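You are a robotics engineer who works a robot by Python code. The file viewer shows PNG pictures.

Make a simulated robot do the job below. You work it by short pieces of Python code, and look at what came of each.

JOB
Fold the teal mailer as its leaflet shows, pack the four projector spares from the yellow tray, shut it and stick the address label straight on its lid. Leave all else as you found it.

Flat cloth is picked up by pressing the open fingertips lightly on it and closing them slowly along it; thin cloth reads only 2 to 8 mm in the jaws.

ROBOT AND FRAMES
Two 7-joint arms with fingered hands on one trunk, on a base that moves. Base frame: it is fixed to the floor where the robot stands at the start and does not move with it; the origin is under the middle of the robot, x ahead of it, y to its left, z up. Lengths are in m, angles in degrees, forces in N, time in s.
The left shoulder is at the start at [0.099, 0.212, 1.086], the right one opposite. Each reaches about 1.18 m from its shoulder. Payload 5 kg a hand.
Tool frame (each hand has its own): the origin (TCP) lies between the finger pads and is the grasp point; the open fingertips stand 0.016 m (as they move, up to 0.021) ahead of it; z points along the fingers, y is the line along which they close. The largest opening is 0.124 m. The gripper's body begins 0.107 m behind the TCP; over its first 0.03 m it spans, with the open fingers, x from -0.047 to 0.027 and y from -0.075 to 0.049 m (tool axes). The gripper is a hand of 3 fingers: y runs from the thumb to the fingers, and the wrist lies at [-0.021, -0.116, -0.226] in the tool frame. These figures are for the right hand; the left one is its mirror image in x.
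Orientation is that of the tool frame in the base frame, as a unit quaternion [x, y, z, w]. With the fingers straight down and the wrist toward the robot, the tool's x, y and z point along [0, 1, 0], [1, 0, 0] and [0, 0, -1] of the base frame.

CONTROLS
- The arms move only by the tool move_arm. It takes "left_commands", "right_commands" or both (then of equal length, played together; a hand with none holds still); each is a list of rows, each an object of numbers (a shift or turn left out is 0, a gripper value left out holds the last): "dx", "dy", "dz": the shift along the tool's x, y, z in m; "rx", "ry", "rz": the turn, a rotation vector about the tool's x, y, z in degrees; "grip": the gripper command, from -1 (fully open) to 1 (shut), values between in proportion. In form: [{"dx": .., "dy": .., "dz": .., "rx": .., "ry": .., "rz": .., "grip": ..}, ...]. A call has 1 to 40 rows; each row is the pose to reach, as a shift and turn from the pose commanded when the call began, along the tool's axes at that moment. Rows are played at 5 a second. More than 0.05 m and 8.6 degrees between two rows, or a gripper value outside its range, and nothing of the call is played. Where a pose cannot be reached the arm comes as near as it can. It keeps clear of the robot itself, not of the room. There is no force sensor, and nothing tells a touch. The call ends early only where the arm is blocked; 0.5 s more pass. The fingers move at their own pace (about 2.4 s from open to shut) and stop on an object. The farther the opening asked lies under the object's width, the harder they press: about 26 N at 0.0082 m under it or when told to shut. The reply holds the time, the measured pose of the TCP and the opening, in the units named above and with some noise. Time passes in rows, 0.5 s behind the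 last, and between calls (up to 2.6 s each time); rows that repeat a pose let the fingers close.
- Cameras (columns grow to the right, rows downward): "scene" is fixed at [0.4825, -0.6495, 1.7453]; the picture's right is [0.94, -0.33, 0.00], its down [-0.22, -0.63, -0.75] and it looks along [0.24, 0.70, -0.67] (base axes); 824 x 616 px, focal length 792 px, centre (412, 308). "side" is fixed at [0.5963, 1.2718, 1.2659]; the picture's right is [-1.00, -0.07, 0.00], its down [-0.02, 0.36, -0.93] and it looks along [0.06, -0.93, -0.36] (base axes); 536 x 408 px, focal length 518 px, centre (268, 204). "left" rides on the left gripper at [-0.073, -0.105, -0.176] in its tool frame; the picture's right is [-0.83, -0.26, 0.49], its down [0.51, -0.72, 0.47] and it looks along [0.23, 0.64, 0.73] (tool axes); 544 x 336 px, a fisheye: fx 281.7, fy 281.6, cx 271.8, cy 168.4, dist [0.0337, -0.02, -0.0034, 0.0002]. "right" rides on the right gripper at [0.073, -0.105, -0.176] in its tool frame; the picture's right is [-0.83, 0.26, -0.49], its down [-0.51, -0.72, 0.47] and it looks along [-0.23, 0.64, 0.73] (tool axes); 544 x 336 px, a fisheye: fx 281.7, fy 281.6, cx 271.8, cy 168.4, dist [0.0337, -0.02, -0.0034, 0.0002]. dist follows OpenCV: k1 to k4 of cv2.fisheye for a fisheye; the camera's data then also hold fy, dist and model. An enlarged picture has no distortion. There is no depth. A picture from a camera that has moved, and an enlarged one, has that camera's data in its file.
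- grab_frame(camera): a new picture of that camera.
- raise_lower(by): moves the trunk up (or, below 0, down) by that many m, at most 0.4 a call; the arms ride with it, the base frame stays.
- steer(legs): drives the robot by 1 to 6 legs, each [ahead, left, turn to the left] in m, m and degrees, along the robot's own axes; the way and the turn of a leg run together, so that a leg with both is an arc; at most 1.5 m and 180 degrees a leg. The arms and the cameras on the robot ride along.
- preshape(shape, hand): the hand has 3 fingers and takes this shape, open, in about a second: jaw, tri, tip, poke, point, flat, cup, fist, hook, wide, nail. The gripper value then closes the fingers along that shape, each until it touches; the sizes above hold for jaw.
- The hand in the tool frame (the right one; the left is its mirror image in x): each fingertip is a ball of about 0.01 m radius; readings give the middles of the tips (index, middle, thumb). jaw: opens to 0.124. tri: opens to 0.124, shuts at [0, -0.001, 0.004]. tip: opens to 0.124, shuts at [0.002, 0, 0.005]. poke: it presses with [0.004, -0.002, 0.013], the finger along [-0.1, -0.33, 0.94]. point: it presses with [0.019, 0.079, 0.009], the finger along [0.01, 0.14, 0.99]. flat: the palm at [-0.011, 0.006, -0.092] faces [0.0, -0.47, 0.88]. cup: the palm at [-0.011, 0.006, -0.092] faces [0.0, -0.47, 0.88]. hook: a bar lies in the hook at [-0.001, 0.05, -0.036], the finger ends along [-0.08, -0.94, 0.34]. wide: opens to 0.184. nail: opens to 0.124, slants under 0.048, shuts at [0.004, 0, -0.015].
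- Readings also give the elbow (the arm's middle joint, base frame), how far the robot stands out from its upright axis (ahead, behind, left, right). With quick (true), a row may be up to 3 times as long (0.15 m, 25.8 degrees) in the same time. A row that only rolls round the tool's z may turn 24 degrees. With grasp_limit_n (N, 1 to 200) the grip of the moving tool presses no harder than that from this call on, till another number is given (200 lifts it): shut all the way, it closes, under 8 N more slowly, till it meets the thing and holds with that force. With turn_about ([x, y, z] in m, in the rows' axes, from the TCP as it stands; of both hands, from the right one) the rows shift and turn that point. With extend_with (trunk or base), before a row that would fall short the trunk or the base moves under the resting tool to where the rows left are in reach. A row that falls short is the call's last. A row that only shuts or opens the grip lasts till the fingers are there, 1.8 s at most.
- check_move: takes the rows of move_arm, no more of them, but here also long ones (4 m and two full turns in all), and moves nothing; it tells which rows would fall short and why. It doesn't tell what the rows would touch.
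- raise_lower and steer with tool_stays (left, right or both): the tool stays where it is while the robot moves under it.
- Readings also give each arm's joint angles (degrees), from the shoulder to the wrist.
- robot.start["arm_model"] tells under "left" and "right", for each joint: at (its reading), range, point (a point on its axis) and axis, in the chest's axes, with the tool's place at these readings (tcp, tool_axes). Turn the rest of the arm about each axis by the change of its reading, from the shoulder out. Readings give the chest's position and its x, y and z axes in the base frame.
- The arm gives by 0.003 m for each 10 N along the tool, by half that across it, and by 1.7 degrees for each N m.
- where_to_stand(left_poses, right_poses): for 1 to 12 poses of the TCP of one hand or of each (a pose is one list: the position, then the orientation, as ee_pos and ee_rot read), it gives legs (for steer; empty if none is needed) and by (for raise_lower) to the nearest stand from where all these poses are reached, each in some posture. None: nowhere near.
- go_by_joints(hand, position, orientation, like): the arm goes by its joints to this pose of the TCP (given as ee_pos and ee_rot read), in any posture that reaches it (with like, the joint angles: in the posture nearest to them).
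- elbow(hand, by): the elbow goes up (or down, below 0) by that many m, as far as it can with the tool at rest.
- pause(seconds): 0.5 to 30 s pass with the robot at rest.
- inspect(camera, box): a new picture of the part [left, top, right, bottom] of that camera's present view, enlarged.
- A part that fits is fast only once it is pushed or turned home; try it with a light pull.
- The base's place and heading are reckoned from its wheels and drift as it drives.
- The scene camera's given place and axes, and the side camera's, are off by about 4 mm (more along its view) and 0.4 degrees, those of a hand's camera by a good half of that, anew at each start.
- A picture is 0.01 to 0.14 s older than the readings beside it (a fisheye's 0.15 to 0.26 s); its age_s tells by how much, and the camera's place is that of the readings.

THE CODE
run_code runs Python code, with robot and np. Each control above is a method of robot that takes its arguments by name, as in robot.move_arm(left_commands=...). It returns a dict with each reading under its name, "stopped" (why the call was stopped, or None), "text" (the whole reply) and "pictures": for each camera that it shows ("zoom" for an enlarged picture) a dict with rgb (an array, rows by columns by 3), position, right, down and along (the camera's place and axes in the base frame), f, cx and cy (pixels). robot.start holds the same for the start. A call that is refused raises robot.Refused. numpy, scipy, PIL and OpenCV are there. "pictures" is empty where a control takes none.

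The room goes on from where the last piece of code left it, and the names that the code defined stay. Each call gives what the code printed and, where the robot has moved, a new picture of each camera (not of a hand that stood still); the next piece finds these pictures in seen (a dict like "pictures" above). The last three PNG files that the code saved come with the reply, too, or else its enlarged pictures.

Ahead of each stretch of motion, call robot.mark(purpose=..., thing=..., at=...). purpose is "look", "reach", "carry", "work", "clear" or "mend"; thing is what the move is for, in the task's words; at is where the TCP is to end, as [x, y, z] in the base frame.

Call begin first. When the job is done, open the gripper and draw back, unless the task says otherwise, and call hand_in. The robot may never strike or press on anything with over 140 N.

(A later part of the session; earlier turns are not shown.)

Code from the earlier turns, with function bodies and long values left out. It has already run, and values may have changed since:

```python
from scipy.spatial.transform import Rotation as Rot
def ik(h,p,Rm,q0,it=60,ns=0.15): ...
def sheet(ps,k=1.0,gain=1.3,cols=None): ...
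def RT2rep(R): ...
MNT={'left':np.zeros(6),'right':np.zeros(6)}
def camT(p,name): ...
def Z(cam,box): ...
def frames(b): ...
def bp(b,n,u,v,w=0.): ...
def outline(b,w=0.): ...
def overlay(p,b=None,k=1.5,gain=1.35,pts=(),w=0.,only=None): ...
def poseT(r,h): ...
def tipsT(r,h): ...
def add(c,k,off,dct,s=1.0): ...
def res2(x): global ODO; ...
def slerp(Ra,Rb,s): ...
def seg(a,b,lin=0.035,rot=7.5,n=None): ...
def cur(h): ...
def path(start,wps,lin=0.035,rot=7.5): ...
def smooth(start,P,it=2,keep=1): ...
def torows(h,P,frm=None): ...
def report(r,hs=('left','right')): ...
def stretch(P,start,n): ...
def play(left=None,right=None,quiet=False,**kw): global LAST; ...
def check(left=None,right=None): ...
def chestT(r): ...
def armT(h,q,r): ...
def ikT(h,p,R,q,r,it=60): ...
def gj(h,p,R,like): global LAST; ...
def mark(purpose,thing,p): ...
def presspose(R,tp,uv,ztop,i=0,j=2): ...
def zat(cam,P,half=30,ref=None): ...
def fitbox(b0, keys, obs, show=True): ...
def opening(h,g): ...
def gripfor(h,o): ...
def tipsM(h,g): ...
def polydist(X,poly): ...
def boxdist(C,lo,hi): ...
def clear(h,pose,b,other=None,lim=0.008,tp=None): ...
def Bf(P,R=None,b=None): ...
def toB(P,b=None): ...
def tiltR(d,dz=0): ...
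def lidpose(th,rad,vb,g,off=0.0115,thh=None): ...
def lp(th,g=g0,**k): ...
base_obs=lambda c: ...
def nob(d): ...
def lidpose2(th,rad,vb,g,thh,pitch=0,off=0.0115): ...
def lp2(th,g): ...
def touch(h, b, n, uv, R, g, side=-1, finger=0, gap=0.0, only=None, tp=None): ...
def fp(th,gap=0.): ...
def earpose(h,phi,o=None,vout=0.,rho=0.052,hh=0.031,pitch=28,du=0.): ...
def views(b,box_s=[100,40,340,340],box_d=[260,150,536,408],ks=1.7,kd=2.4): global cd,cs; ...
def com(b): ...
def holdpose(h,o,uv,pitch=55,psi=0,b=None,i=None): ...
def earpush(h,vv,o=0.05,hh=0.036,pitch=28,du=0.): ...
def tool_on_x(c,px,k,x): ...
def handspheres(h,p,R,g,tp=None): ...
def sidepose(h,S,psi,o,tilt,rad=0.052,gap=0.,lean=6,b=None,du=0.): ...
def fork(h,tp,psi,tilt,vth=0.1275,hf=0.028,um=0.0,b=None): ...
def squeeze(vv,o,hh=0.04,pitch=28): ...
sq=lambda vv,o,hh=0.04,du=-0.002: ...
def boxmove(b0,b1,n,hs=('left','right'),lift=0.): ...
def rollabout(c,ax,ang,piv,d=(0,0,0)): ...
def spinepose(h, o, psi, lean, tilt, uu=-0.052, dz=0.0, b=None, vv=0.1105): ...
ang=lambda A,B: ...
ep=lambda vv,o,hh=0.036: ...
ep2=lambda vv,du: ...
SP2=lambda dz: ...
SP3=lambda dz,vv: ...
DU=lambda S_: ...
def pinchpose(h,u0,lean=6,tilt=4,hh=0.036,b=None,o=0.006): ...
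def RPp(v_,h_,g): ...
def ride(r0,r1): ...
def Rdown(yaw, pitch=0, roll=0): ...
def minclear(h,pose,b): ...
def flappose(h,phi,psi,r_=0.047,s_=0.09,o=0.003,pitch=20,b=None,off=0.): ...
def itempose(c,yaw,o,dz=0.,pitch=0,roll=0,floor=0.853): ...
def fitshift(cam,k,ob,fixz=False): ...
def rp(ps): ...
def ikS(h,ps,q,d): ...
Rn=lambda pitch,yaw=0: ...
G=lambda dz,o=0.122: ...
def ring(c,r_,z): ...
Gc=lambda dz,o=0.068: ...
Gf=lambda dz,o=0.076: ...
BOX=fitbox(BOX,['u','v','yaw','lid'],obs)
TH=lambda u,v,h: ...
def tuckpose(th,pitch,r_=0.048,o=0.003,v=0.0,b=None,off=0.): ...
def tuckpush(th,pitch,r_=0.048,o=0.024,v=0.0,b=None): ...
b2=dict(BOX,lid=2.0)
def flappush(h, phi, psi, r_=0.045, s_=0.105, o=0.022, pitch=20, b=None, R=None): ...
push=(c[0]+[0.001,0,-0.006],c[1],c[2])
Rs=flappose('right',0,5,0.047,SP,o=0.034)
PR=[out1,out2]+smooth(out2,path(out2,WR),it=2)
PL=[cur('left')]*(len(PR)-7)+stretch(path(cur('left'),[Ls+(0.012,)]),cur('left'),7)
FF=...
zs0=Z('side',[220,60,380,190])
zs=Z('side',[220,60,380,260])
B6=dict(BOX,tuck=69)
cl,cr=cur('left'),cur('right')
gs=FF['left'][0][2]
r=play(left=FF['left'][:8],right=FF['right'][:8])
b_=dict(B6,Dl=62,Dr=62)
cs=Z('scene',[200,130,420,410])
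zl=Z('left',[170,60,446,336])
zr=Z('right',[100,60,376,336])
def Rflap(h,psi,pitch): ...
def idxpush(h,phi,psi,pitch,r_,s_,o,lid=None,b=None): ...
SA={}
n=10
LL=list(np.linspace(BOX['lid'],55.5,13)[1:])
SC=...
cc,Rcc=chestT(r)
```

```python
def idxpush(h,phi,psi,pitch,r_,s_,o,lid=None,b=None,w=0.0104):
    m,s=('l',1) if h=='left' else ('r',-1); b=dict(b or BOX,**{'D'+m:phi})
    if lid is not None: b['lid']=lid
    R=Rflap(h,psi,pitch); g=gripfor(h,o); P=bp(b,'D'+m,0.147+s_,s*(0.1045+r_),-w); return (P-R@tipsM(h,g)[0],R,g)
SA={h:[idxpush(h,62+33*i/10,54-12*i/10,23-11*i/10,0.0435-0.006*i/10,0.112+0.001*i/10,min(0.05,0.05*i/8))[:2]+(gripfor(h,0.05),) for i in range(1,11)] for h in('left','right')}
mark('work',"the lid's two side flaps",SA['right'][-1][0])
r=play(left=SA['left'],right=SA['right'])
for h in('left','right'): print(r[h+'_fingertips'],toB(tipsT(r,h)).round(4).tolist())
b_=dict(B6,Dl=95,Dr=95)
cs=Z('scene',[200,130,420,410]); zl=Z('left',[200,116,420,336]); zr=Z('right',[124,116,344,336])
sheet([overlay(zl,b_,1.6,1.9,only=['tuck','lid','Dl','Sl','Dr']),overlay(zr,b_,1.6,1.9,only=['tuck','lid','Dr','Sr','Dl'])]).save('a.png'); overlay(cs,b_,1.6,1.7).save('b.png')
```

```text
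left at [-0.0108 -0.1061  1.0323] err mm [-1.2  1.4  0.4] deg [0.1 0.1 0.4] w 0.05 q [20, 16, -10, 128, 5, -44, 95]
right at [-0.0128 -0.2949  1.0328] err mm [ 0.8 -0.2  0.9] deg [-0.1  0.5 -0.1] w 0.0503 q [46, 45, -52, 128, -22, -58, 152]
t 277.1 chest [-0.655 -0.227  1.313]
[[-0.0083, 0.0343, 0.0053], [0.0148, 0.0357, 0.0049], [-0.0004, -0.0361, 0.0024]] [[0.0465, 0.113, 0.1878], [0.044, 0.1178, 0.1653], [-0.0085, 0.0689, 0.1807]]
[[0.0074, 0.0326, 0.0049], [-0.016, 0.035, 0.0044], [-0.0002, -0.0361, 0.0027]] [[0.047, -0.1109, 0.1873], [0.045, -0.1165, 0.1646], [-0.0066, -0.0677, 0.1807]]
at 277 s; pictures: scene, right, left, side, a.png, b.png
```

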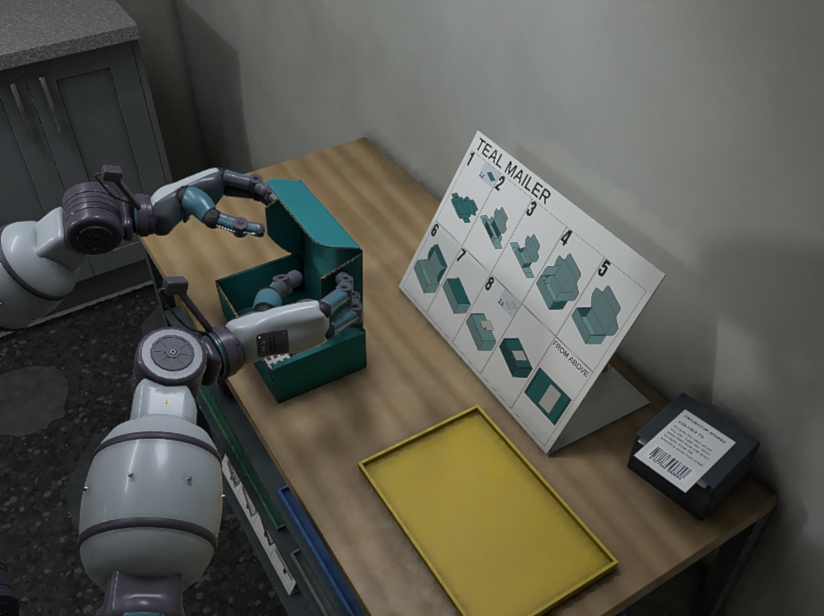

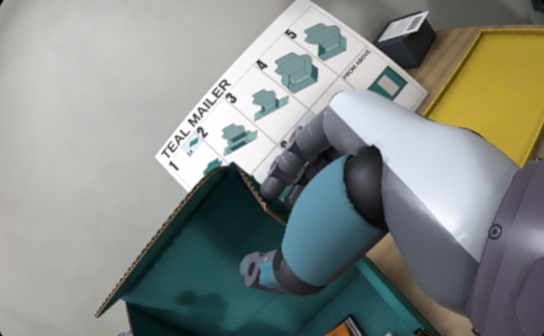

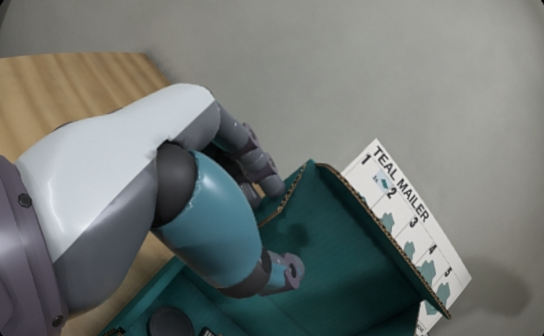

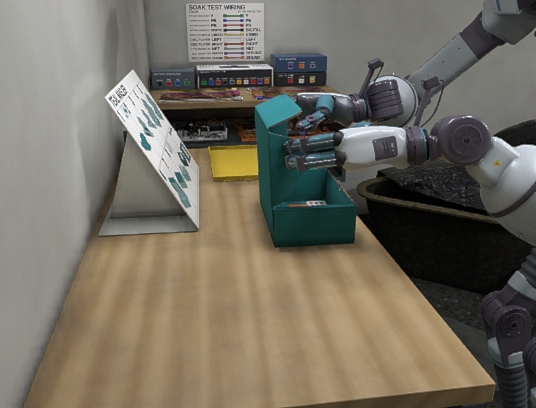

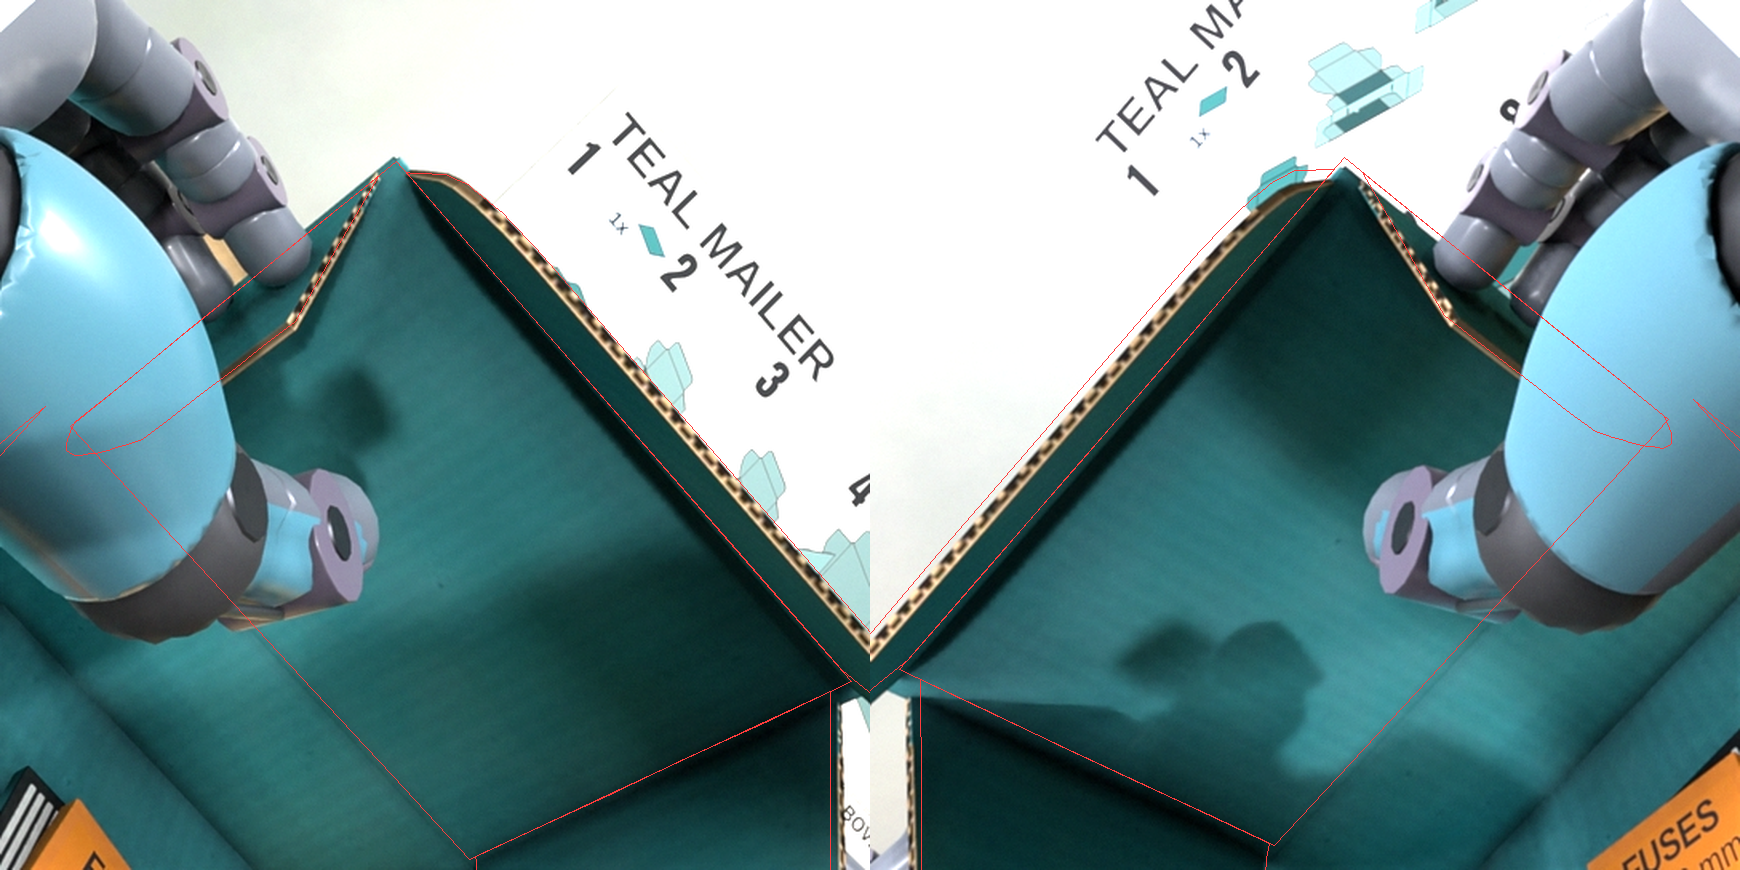

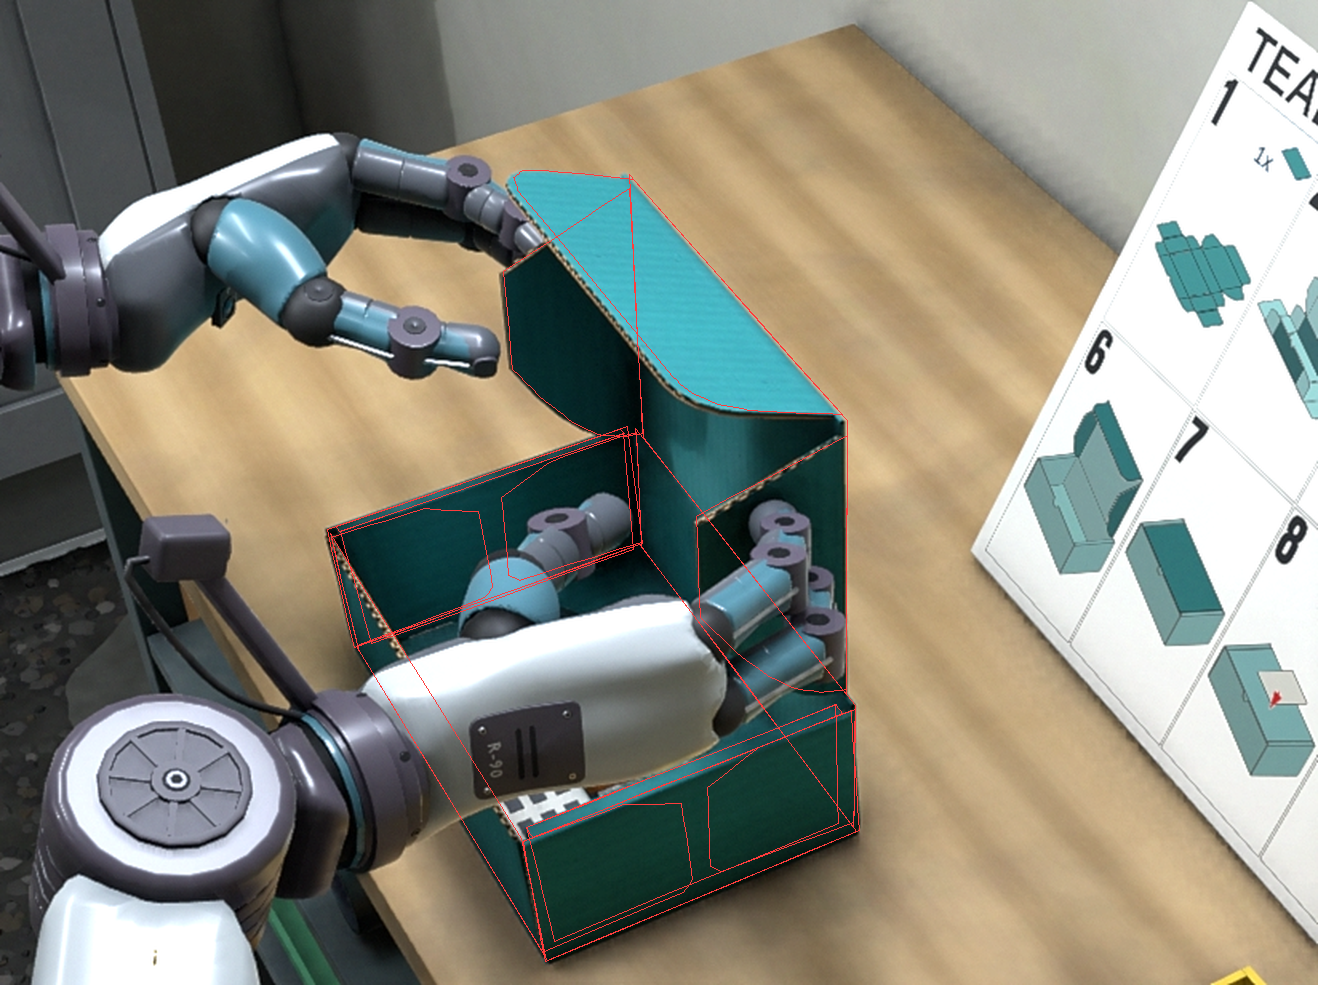

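```python
LL=list(np.linspace(BOX['lid'],55,12)[1:])
SC={h:[idxpush(h,95,42-4*(i+1)/11,12-3*(i+1)/11,0.0375,0.113,0.05,lid=l) for i,l in enumerate(LL)] for h in('left','right')}
mark('work','the lid, its flaps going inside the side walls',SC['right'][-1][0])
r=play(left=SC['left'][:7],right=SC['right'][:7])
for h in('left','right'): print(r[h+'_fingertips'],toB(tipsT(r,h)).round(4).tolist())
b_=dict(B6,Dl=95,Dr=95,lid=LL[6]); print(LL[6])
cs=Z('scene',[200,170,420,410]); zl=Z('left',[200,116,420,336]); zr=Z('right',[124,116,344,336]); zs=Z('side',[240,100,400,260])
sheet([overlay(zl,b_,1.6,1.9,only=['tuck','lid','Dl','Sl','Dr']),overlay(zr,b_,1.6,1.9,only=['tuck','lid','Dr','Sr','Dl'])]).save('a.png'); sheet([overlay(cs,b_,1.2,1.7),overlay(zs,b_,1.8,1.7,only=['tuck','lid','Dl','Sl'])]).save('b.png')
```

```text
left at [-0.0708 -0.1064  0.9931] err mm [-0.5 -1.3  0.1] deg [ 0.3 -0.   0.2] w 0.052 q [10, 19, -9, 131, 7, -34, 94]
right at [-0.0743 -0.294   0.9928] err mm [ 0.   0.6 -0.2] deg [0.1 0.3 0. ] w 0.0494 q [29, 44, -44, 131, -31, -50, 151]
t 279.8 chest [-0.655 -0.228  1.313]
[[-0.0093, 0.0355, 0.0037], [0.0148, 0.0357, 0.0049], [-0.0004, -0.0361, 0.0024]] [[-0.0128, 0.1121, 0.1502], [-0.0146, 0.1147, 0.1263], [-0.0698, 0.0686, 0.1415]]
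[[0.0076, 0.034, 0.0053], [-0.016, 0.035, 0.0044], [-0.0002, -0.0361, 0.0027]] [[-0.0126, -0.1107, 0.1477], [-0.0151, -0.1152, 0.1246], [-0.0692, -0.0692, 0.1408]]
35.06335542937175
at 280 s; pictures: scene, right, left, side, a.png, b.png
```

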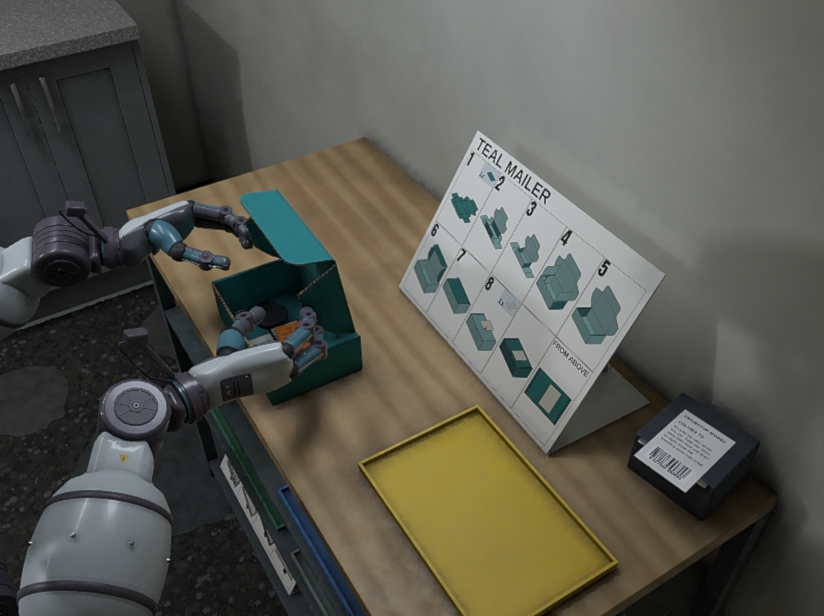

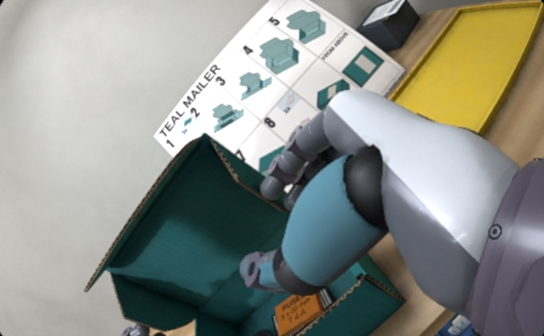

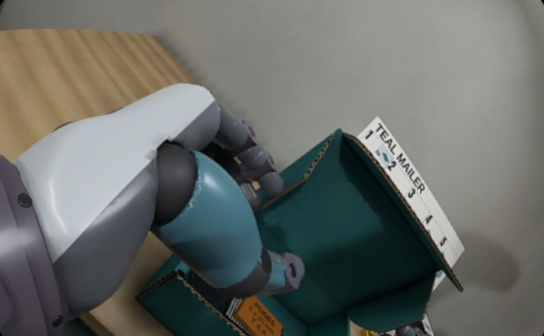

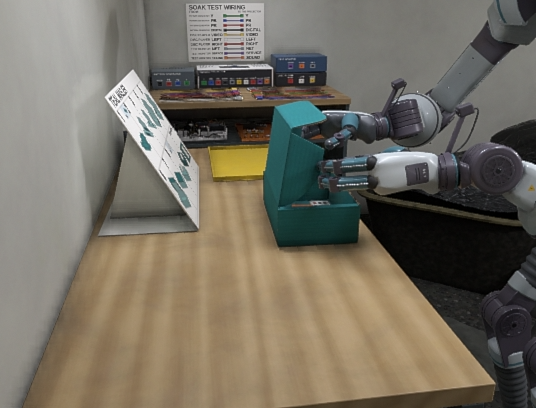

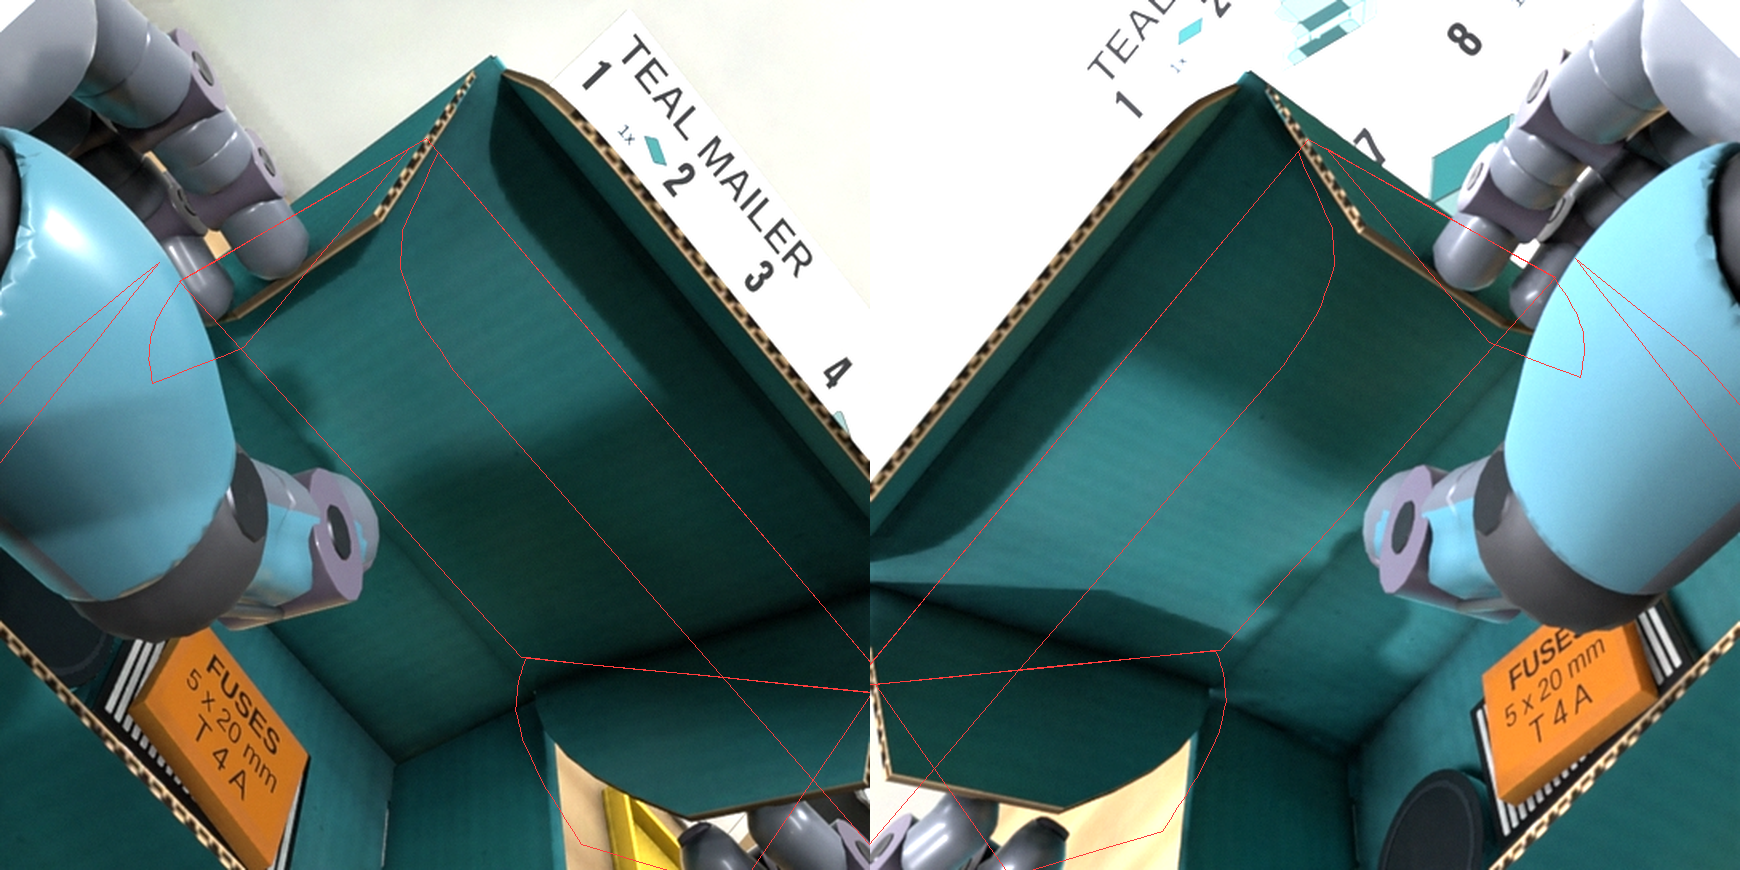

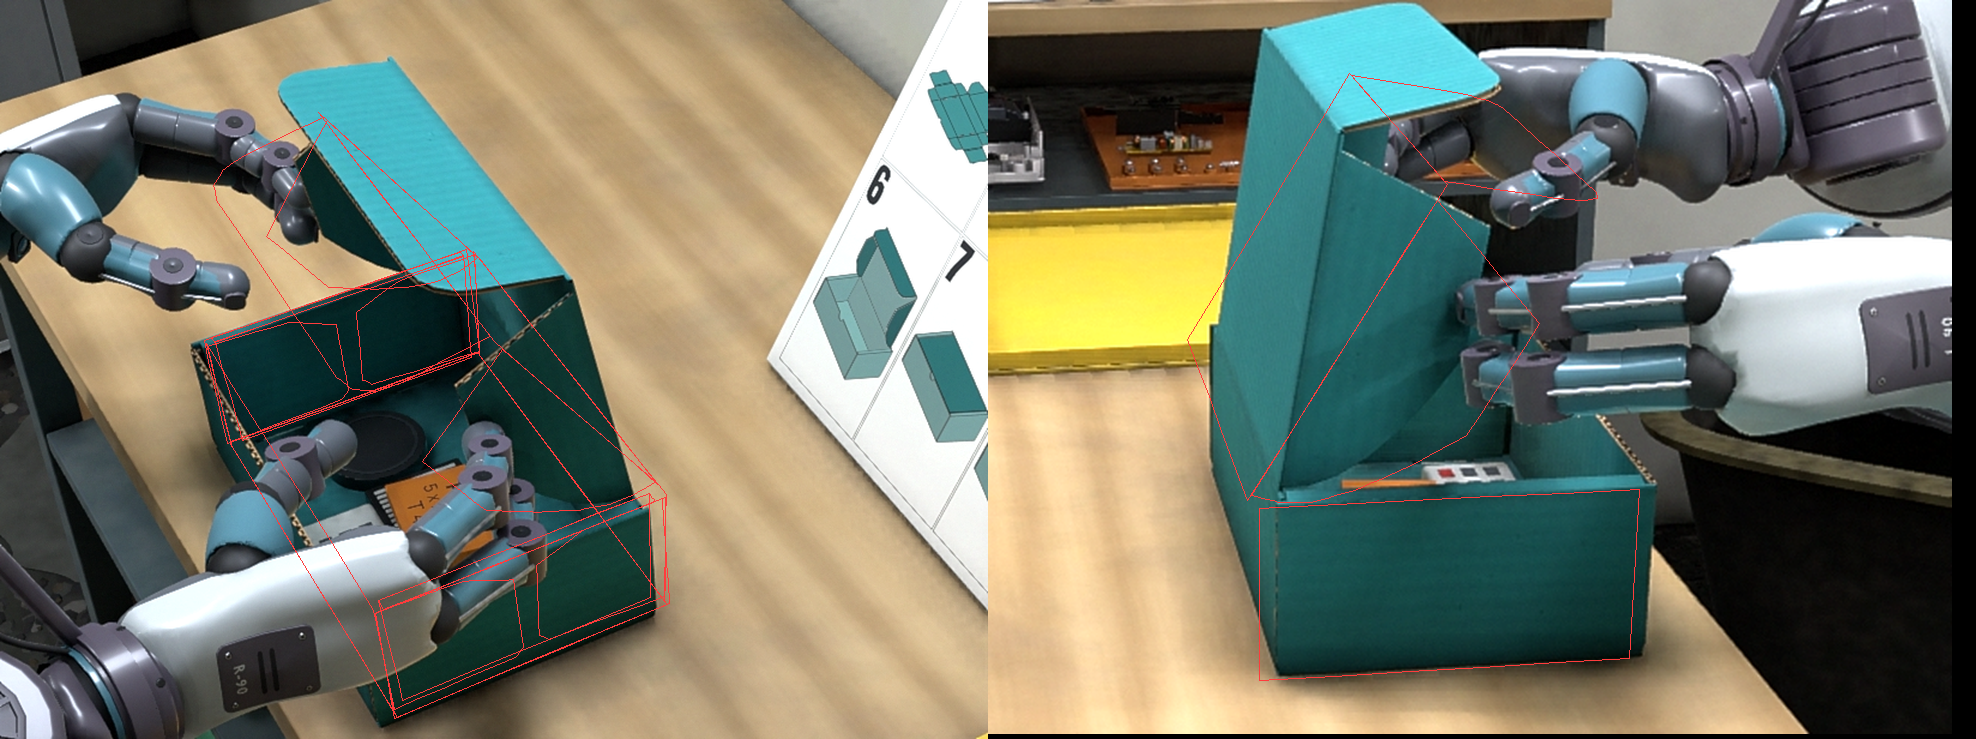

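```python
obs=[(zs,1.8,'Sl',(0.0755,0.1155),(1277-988,675)),(zs,1.8,'Sl',(-0.0755,0.1155),(1643-988,655)),(zs,1.8,'Sl',(-0.0755,0.189),(1656-988,487)),(zs,1.8,'lid',(0.292,0.1045),(1338-988,130)),(zs,1.8,'lid',(0.292,-0.1045),(1263-988,31)),(zs,1.8,'Dl',(0.263,0.169),(1488-988,227)),(zs,1.8,'lid',(0.147,0.1045),(1280-988,490)),
(cs,1.2,'lid',(0.292,0.1045),(391,59)),(cs,1.2,'lid',(0.292,-0.1045),(569,279)),(cs,1.2,'Dr',(0.263,-0.169),(457,385)),(cs,1.2,'Sr',(0.0755,-0.1155),(656,615)),(cs,1.2,'Sr',(-0.0755,-0.1155),(384,727)),(cs,1.2,'Sl',(-0.0755,0.189),(193,345)),(cs,1.2,'Sr',(0.0755,-0.189),(650,508))]
B7=fitbox(dict(B6,Dl=95,Dr=95,lid=13,B=90),['u','v','yaw','B','lid','Dl','Dr'],obs)
z1=zat('left',bp(B7,'Dr',0.155,-0.115),16); z2=zat('right',bp(B7,'Dl',0.155,0.115),16); z3=zat('scene',bp(B7,'Dr',0.155,-0.115),28); z4=zat('side',bp(B7,'Dl',0.155,0.115),22)
sheet([overlay(z1,None,1.5,3.0),overlay(z2,None,1.5,3.0)]).save('a.png'); sheet([overlay(z3,None,1.1,2.2),overlay(z4,None,1.6,1.8)]).save('b.png')
```

```text
{'u': -0.0369, 'v': -0.2034, 'yaw': -1.5694, 'B': 91.3671, 'lid': 7.2268, 'Dl': 93.3607, 'Dr': 93.77} res mm [-0.7  0.2  0.2 -0.2 -0.6 -0.5  0.4  1.3 -0.1  0.1  0.6 -0.6 -0.2  2.1
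 -0.  -0.1  1.7  1.3 -0.4  0.3  0.7 -1.2 -1.9  0.1 -0.2  0.8 -0.1 -0. ]
at 280 s; pictures: a.png, b.png
```

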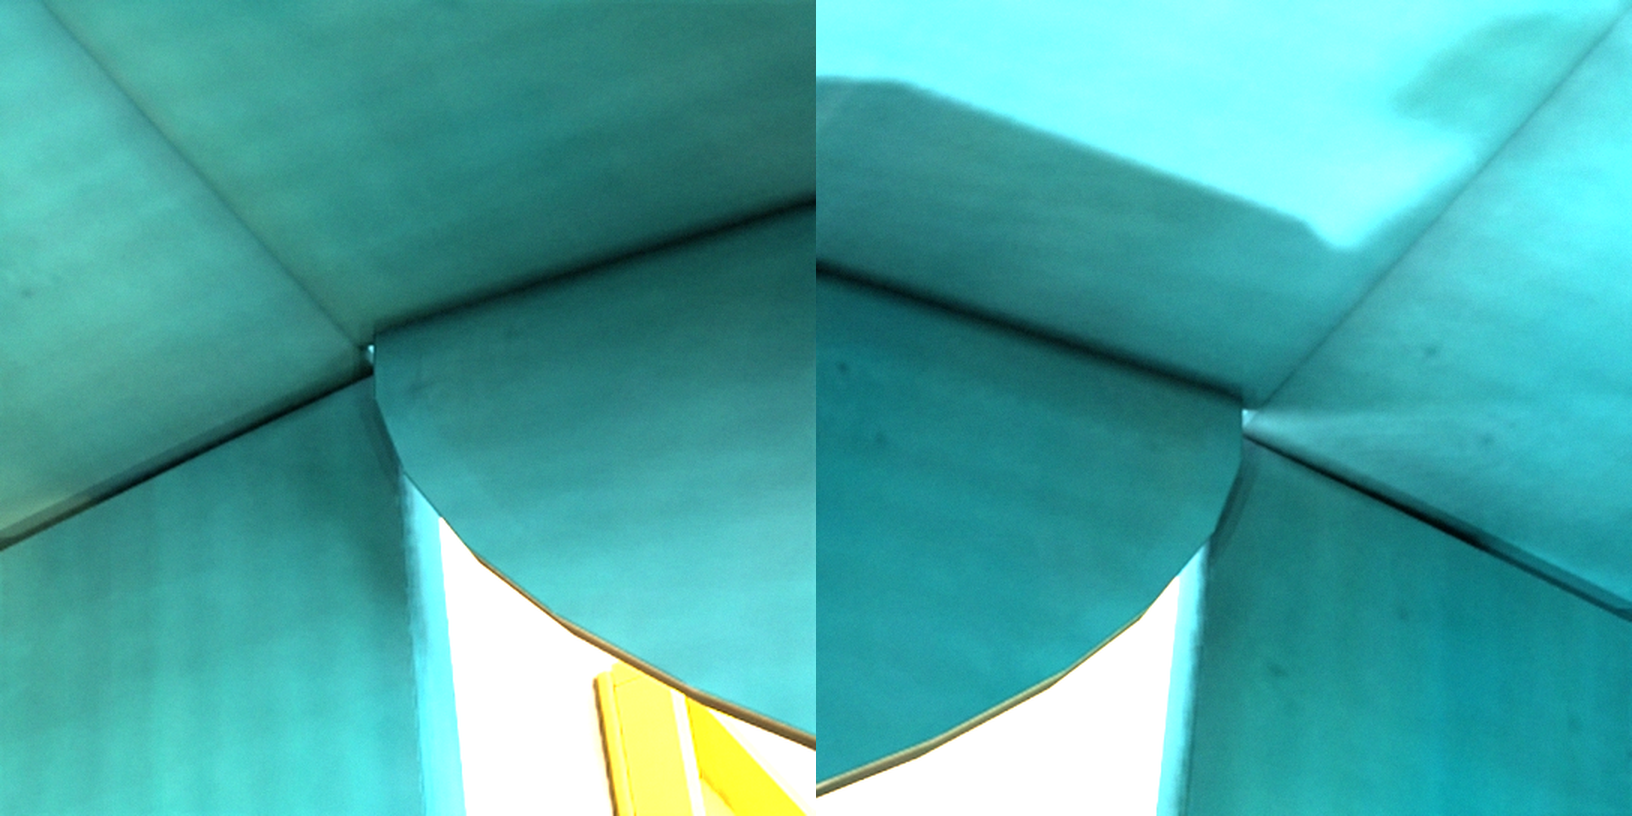

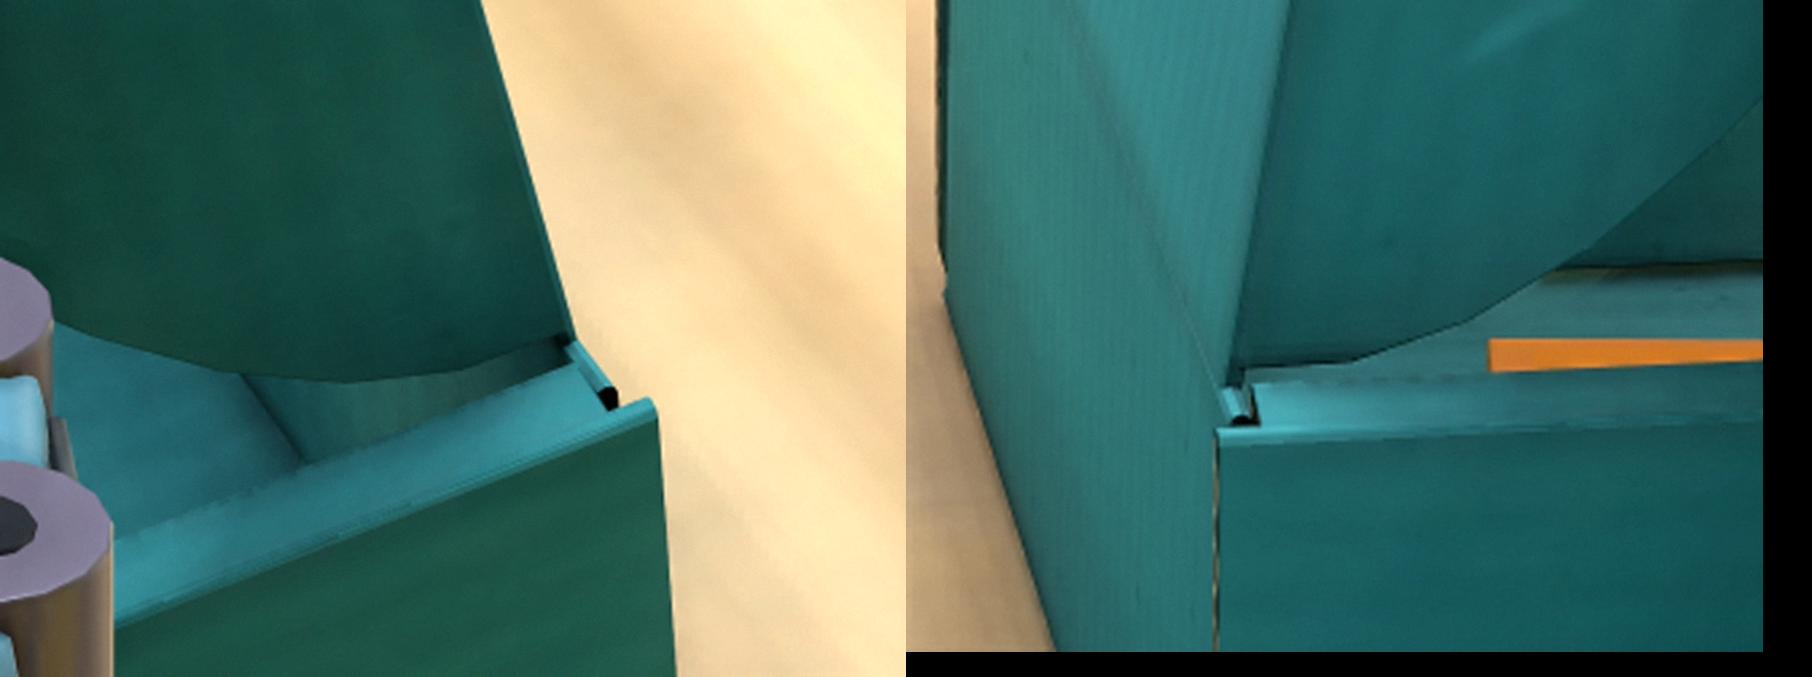

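```python
B8=dict(B7,B=88,lid=0.5,Dl=59,Dr=59)
def lidR(b): return frames(b)['lid'][0]
def pinch2(h,phi,psi,delta,b,r_=0.043,s_=0.105,o=0.0005):
    # hand at psi in the lid's cross plane, then tilted by delta about the lid's hinge axis (wrist up)
    m,s=('l',1) if h=='left' else ('r',-1); b=dict(b,**{'D'+m:phi}); R0=flappose(h,phi,psi,pitch=0,b=b)[1]
    R=Rot.from_rotvec(np.radians(delta)*lidR(b)[:,1]).as_matrix()@R0; P=bp(b,'D'+m,0.147+s_,s*(0.1045+r_)); return (P-R@[0,0,0.004],R,gripfor(h,o))
def plan_lid(b,psi=63,delta=45,lend=54,phi0=59):
    out={}
    for h in('left','right'):
        S=flappose(h,phi0,phi0,0.043,0.105,o=0.0005,pitch=delta-3,b=b); E=pinch2(h,94,psi,delta,b); L=[]
        for k in(0.2,0.4,0.6,0.8,1.0):
            R=slerp(S[1],E[1],k); p=pinch2(h,phi0+(94-phi0)*k,psi,delta,b); L.append((p[0]+p[1]@[0,0,0.004]-R@[0,0,0.004],R,E[2]))
        lam=np.linspace(b['lid'],lend,12)[1:]
        out[h]=(S,L,[pinch2(h,94,psi,delta,dict(b,lid=l,B=min(91,b['B']+0.3*(l-b['lid'])))) for l in lam],lam)
    return out
PLN=plan_lid(B8)
print('wrist up?',toB(PLN['left'][1][-1][0]+PLN['left'][1][-1][1]@[0.021,-0.116,-0.226],B8).round(3),toB(PLN['left'][2][-1][0]+PLN['left'][2][-1][1]@[0.021,-0.116,-0.226],B8).round(3))
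RG={}
for h in('left','right'):
    c=cur(h); s=1 if h=='left' else -1; S=PLN[h][0]; g36=gripfor(h,0.036); ti=tipsM(h,c[2])[0]; I0=c[0]+c[1]@ti; I1=S[0]+S[1]@tipsM(h,g36)[0]
    RG[h]=[]
    Ia=I0+[0.022,s*0.005,0.014]
    for I,k in[(I0+[0.009,0,0.006],0.06),(Ia,0.2)]+[(Ia+(I1-Ia)*j+np.array([0,s*0.005*np.sin(np.pi*j),0]),0.2+0.8*j) for j in(0.2,0.4,0.6,0.8,1.0)]:
        R=slerp(c[1],S[1],k); RG[h].append((I-R@(ti+(tipsM(h,g36)[0]-ti)*k),R,g36))
    print(h,toB(I0,B8).round(3),toB(I1,B8).round(3),ang(c[1],S[1]))
for i in(2,4,6): print(i,clear('right',RG['right'][i],dict(B8,Dr=[0,0,80,0,62,0,59][i]),lim=0.008,other=RG['left'][i]))
tpP=np.array([[0.0085,0.0105,0.005],[-0.016,0.0105,0.005],[0,-0.0115,0.004]])
print(clear('right',PLN['right'][1][-1],dict(B8,Dl=94,Dr=94),lim=0.012,other=PLN['left'][1][-1],tp=tpP))
for i in(7,9,10): print(PLN['right'][3][i],clear('right',PLN['right'][2][i],dict(B8,Dl=94,Dr=94,B=91,lid=PLN['right'][3][i]),lim=0.012,other=PLN['left'][2][i],tp=tpP))
print(robot.check_move(**{h+'_commands':torows(h,RG[h]+PLN[h][1]+PLN[h][2]) for h in RG})['text'])
cc,Rcc=chestT(r)
for h in RG:
    q=np.radians(r[h+'_joint angles'])
    for ps in (RG[h]+PLN[h][1]+PLN[h][2])[1::3]:
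        q,e,mg,J=ik(h,Rcc.T@(ps[0]-cc),Rcc.T@ps[1],q,it=30,ns=0.02); print(h,round(e*1000),round(mg),np.degrees(q).round().astype(int).tolist(),(J[3]@Rcc.T+cc).round(2))
```

```text
wrist up? [-0.156  0.103  0.351] [-0.288  0.103  0.032]
left [-0.006  0.114  0.149] [0.062 0.147 0.184] 38.10604121232257
right [-0.005 -0.109  0.149] [ 0.062 -0.147  0.184] 38.45523244681402
2 {'indextip-Dr': -6, 'middletip-Dr': -2, 'indexnail-Dr': 2, 'middlenail-Dr': 3, 'index-Dr': 6}
4 {'indextip-Dr': -1, 'middletip-Dr': 1, 'index-Dr': 7}
6 {}
{'indextip-Dr': -3, 'thumbtip-Dr': -3, 'middletip-Dr': -2, 'thumb-Dr': 3, 'middlenail-Dr': 3, 'indexnail-Dr': 6, 'index-Dr': 9}
39.40909090909091 {'indextip-Dr': -3, 'thumbtip-Dr': -3, 'middletip-Dr': -2, 'thumb-Dr': 3, 'middlenail-Dr': 3, 'indexnail-Dr': 6, 'index-Dr': 9}
49.13636363636363 {'middletip-Fr': 12, 'middletip-Sr': 7, 'middle-Sr': 9, 'middletip-Pr': 6, 'middle-Pr': 9, 'middletip-Ir': 6, 'indextip-Dr': -3, 'thumbtip-Dr': -3, 'middletip-Dr': -2, 'thumb-Dr': 3, 'middlenail-Dr': 3, 'indexnail-Dr': 6, 'index-Dr': 9}
54.0 {'thumb-F': 4, 'middletip-Fr': 3, 'middle-Fr': 7, 'middletip-Sr': -1, 'middle-Sr': 3, 'middlenail-Sr': 9, 'middletip-Pr': -3, 'middle-Pr': 3, 'middlenail-Pr': 5, 'middletip-Ir': -3, 'middlenail-Ir': 5, 'middle-Ir': 8, 'indextip-Dr': -3, 'thumbtip-Dr': -3, 'middletip-Dr': -2, 'thumb-Dr': 3, 'middlenail-Dr': 3, 'indexnail-Dr': 6, 'index-Dr': 9}
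every row is in reach
left fingertips at the last pose, as now bent (base frame): [[0.542, 0.415, 0.962], [0.547, 0.416, 0.938], [0.524, 0.347, 0.947]]
right fingertips at the last pose, as now bent (base frame): [[0.595, 0.158, 0.961], [0.599, 0.158, 0.937], [0.551, 0.212, 0.947]]
left 0 12 [15, 17, -9, 132, 4, -48, 93] [-0.65  0.12  0.84]
left 0 11 [27, 14, -12, 133, -5, -76, 91] [-0.55  0.09  0.85]
left 0 15 [36, 9, -15, 129, -12, -94, 89] [-0.48  0.05  0.86]
left 0 13 [38, 3, -13, 128, -14, -102, 95] [-0.47 -0.    0.86]
left 0 11 [27, 3, -14, 133, -17, -86, 102] [-0.55  0.    0.83]
left 0 10 [15, 5, -15, 134, -25, -61, 111] [-0.65  0.02  0.83]
left 0 16 [5, 1, -12, 128, -39, -34, 123] [-0.73 -0.01  0.83]
left 0 4 [1, -19, 3, 118, -55, 4, 130] [-0.76 -0.17  0.87]
right 0 11 [33, 41, -42, 133, -20, -60, 140] [-0.53 -0.73  0.94]
right 0 11 [43, 35, -41, 133, -8, -85, 125] [-0.46 -0.69  0.94]
right 0 12 [50, 27, -39, 129, -5, -103, 119] [-0.4  -0.64  0.94]
right 0 6 [48, 19, -33, 127, -4, -109, 123] [-0.4  -0.58  0.91]
right 0 12 [38, 19, -34, 132, -17, -97, 128] [-0.47 -0.58  0.88]
right 0 12 [26, 21, -36, 132, -34, -78, 136] [-0.56 -0.59  0.86]
right 0 17 [17, 20, -35, 127, -56, -59, 151] [-0.64 -0.58  0.85]
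right 26 0 [10, 14, -30, 117, -87, -44, 172] [-0.7  -0.54  0.84]
at 280 s; pictures: scene, side
```

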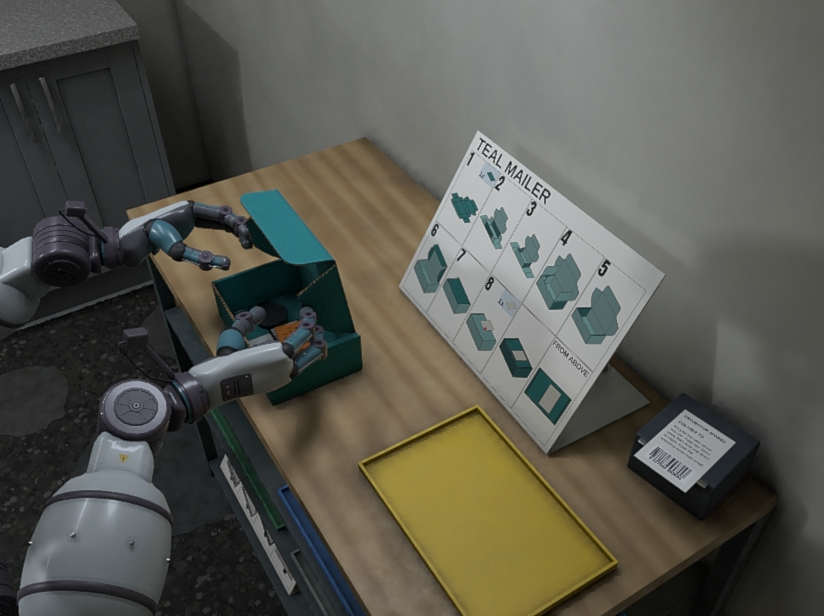

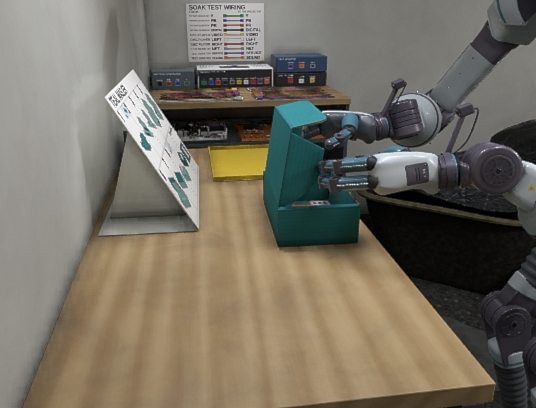

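```python
def plan_lid(b,psi=62,delta=38,lend=50,phi0=59,follow=0.75,phi1=94):
    out={}
    for h in('left','right'):
        S=flappose(h,phi0,phi0,0.043,0.105,o=0.0005,pitch=delta-3,b=b); E=pinch2(h,phi1,psi,delta,b); L=[]
        for k in(0.2,0.4,0.6,0.8,1.0):
            R=slerp(S[1],E[1],k); p=pinch2(h,phi0+(phi1-phi0)*k,psi,delta,b); L.append((p[0]+p[1]@[0,0,0.004]-R@[0,0,0.004],R,E[2]))
        lam=np.linspace(b['lid'],lend,12)[1:]
        out[h]=(S,L,[pinch2(h,phi1,psi,delta+(1-follow)*(l-b['lid']),dict(b,lid=l,B=min(91,b['B']+0.3*(l-b['lid'])))) for l in lam],lam)
    return out
PLN=plan_lid(B8); RG={}
for h in('left','right'):
    c=cur(h); s=1 if h=='left' else -1; S=PLN[h][0]; g36=gripfor(h,0.036); ti=tipsM(h,c[2])[0]; I0=c[0]+c[1]@ti; I1=S[0]+S[1]@tipsM(h,g36)[0]
    RG[h]=[]; Ia=I0+[0.022,s*0.005,0.014]
    for I,k in[(I0+[0.009,0,0.006],0.06),(Ia,0.2)]+[(Ia+(I1-Ia)*j+np.array([0,s*0.007*np.sin(np.pi*j),0]),0.2+0.8*j) for j in(0.2,0.4,0.6,0.8,1.0)]:
        R=slerp(c[1],S[1],k); RG[h].append((I-R@(ti+(tipsM(h,g36)[0]-ti)*k),R,g36))
print(clear('right',PLN['right'][2][-1],dict(B8,Dl=94,Dr=94,B=91,lid=50),lim=0.012,other=PLN['left'][2][-1],tp=tpP))
ck=robot.check_move(**{h+'_commands':torows(h,RG[h]+PLN[h][1]+PLN[h][2]) for h in RG})['text']; print(ck); assert 'every row' in ck
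mark('mend',"the lid's two side flaps",RG['right'][-1][0]); r=play(left=RG['left'],right=RG['right'])
cs=Z('scene',[200,150,420,410]); zl=Z('left',[200,116,420,336]); zr=Z('right',[124,116,344,336]); zs=Z('side',[240,90,400,260])
sheet([overlay(zl,B8,1.6,1.9,only=['tuck','lid','Dl','Sl','Dr']),overlay(zr,B8,1.6,1.9,only=['tuck','lid','Dr','Sr','Dl'])]).save('a.png'); sheet([overlay(cs,B8,1.2,1.7),overlay(zs,B8,1.8,1.7,only=['tuck','lid','Dl','Sl'])]).save('b.png')
```

```text
{'middletip-Fr': 10, 'thumb-tuck': 11, 'middletip-Sr': 5, 'middle-Sr': 8, 'middletip-Pr': 4, 'middle-Pr': 8, 'middlenail-Pr': 9, 'middletip-Ir': 4, 'middlenail-Ir': 9, 'middle-Ir': 12, 'indextip-Dr': -3, 'thumbtip-Dr': -3, 'middletip-Dr': -2, 'middlenail-Dr': 3, 'thumb-Dr': 4, 'indexnail-Dr': 5, 'index-Dr': 9}
every row is in reach
left fingertips at the last pose, as now bent (base frame): [[0.547, 0.416, 0.967], [0.548, 0.416, 0.943], [0.525, 0.348, 0.957]]
right fingertips at the last pose, as now bent (base frame): [[0.599, 0.159, 0.966], [0.599, 0.158, 0.942], [0.553, 0.212, 0.957]]
left at [ 0.0075 -0.0753  1.0319] err mm [ 1.1  0.8 -0.7] deg [0.  0.  0.1] w 0.0358 q [32, 13, -16, 130, -12, -83, 94]
right at [ 0.     -0.3327  1.0339] err mm [ 0.6 -0.   1.3] deg [ 0.1 -0.1  0. ] w 0.0354 q [50, 34, -45, 130, -8, -95, 127]
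t 282.5 chest [-0.655 -0.228  1.313]
at 282 s; pictures: scene, right, left, side, a.png, b.png
```

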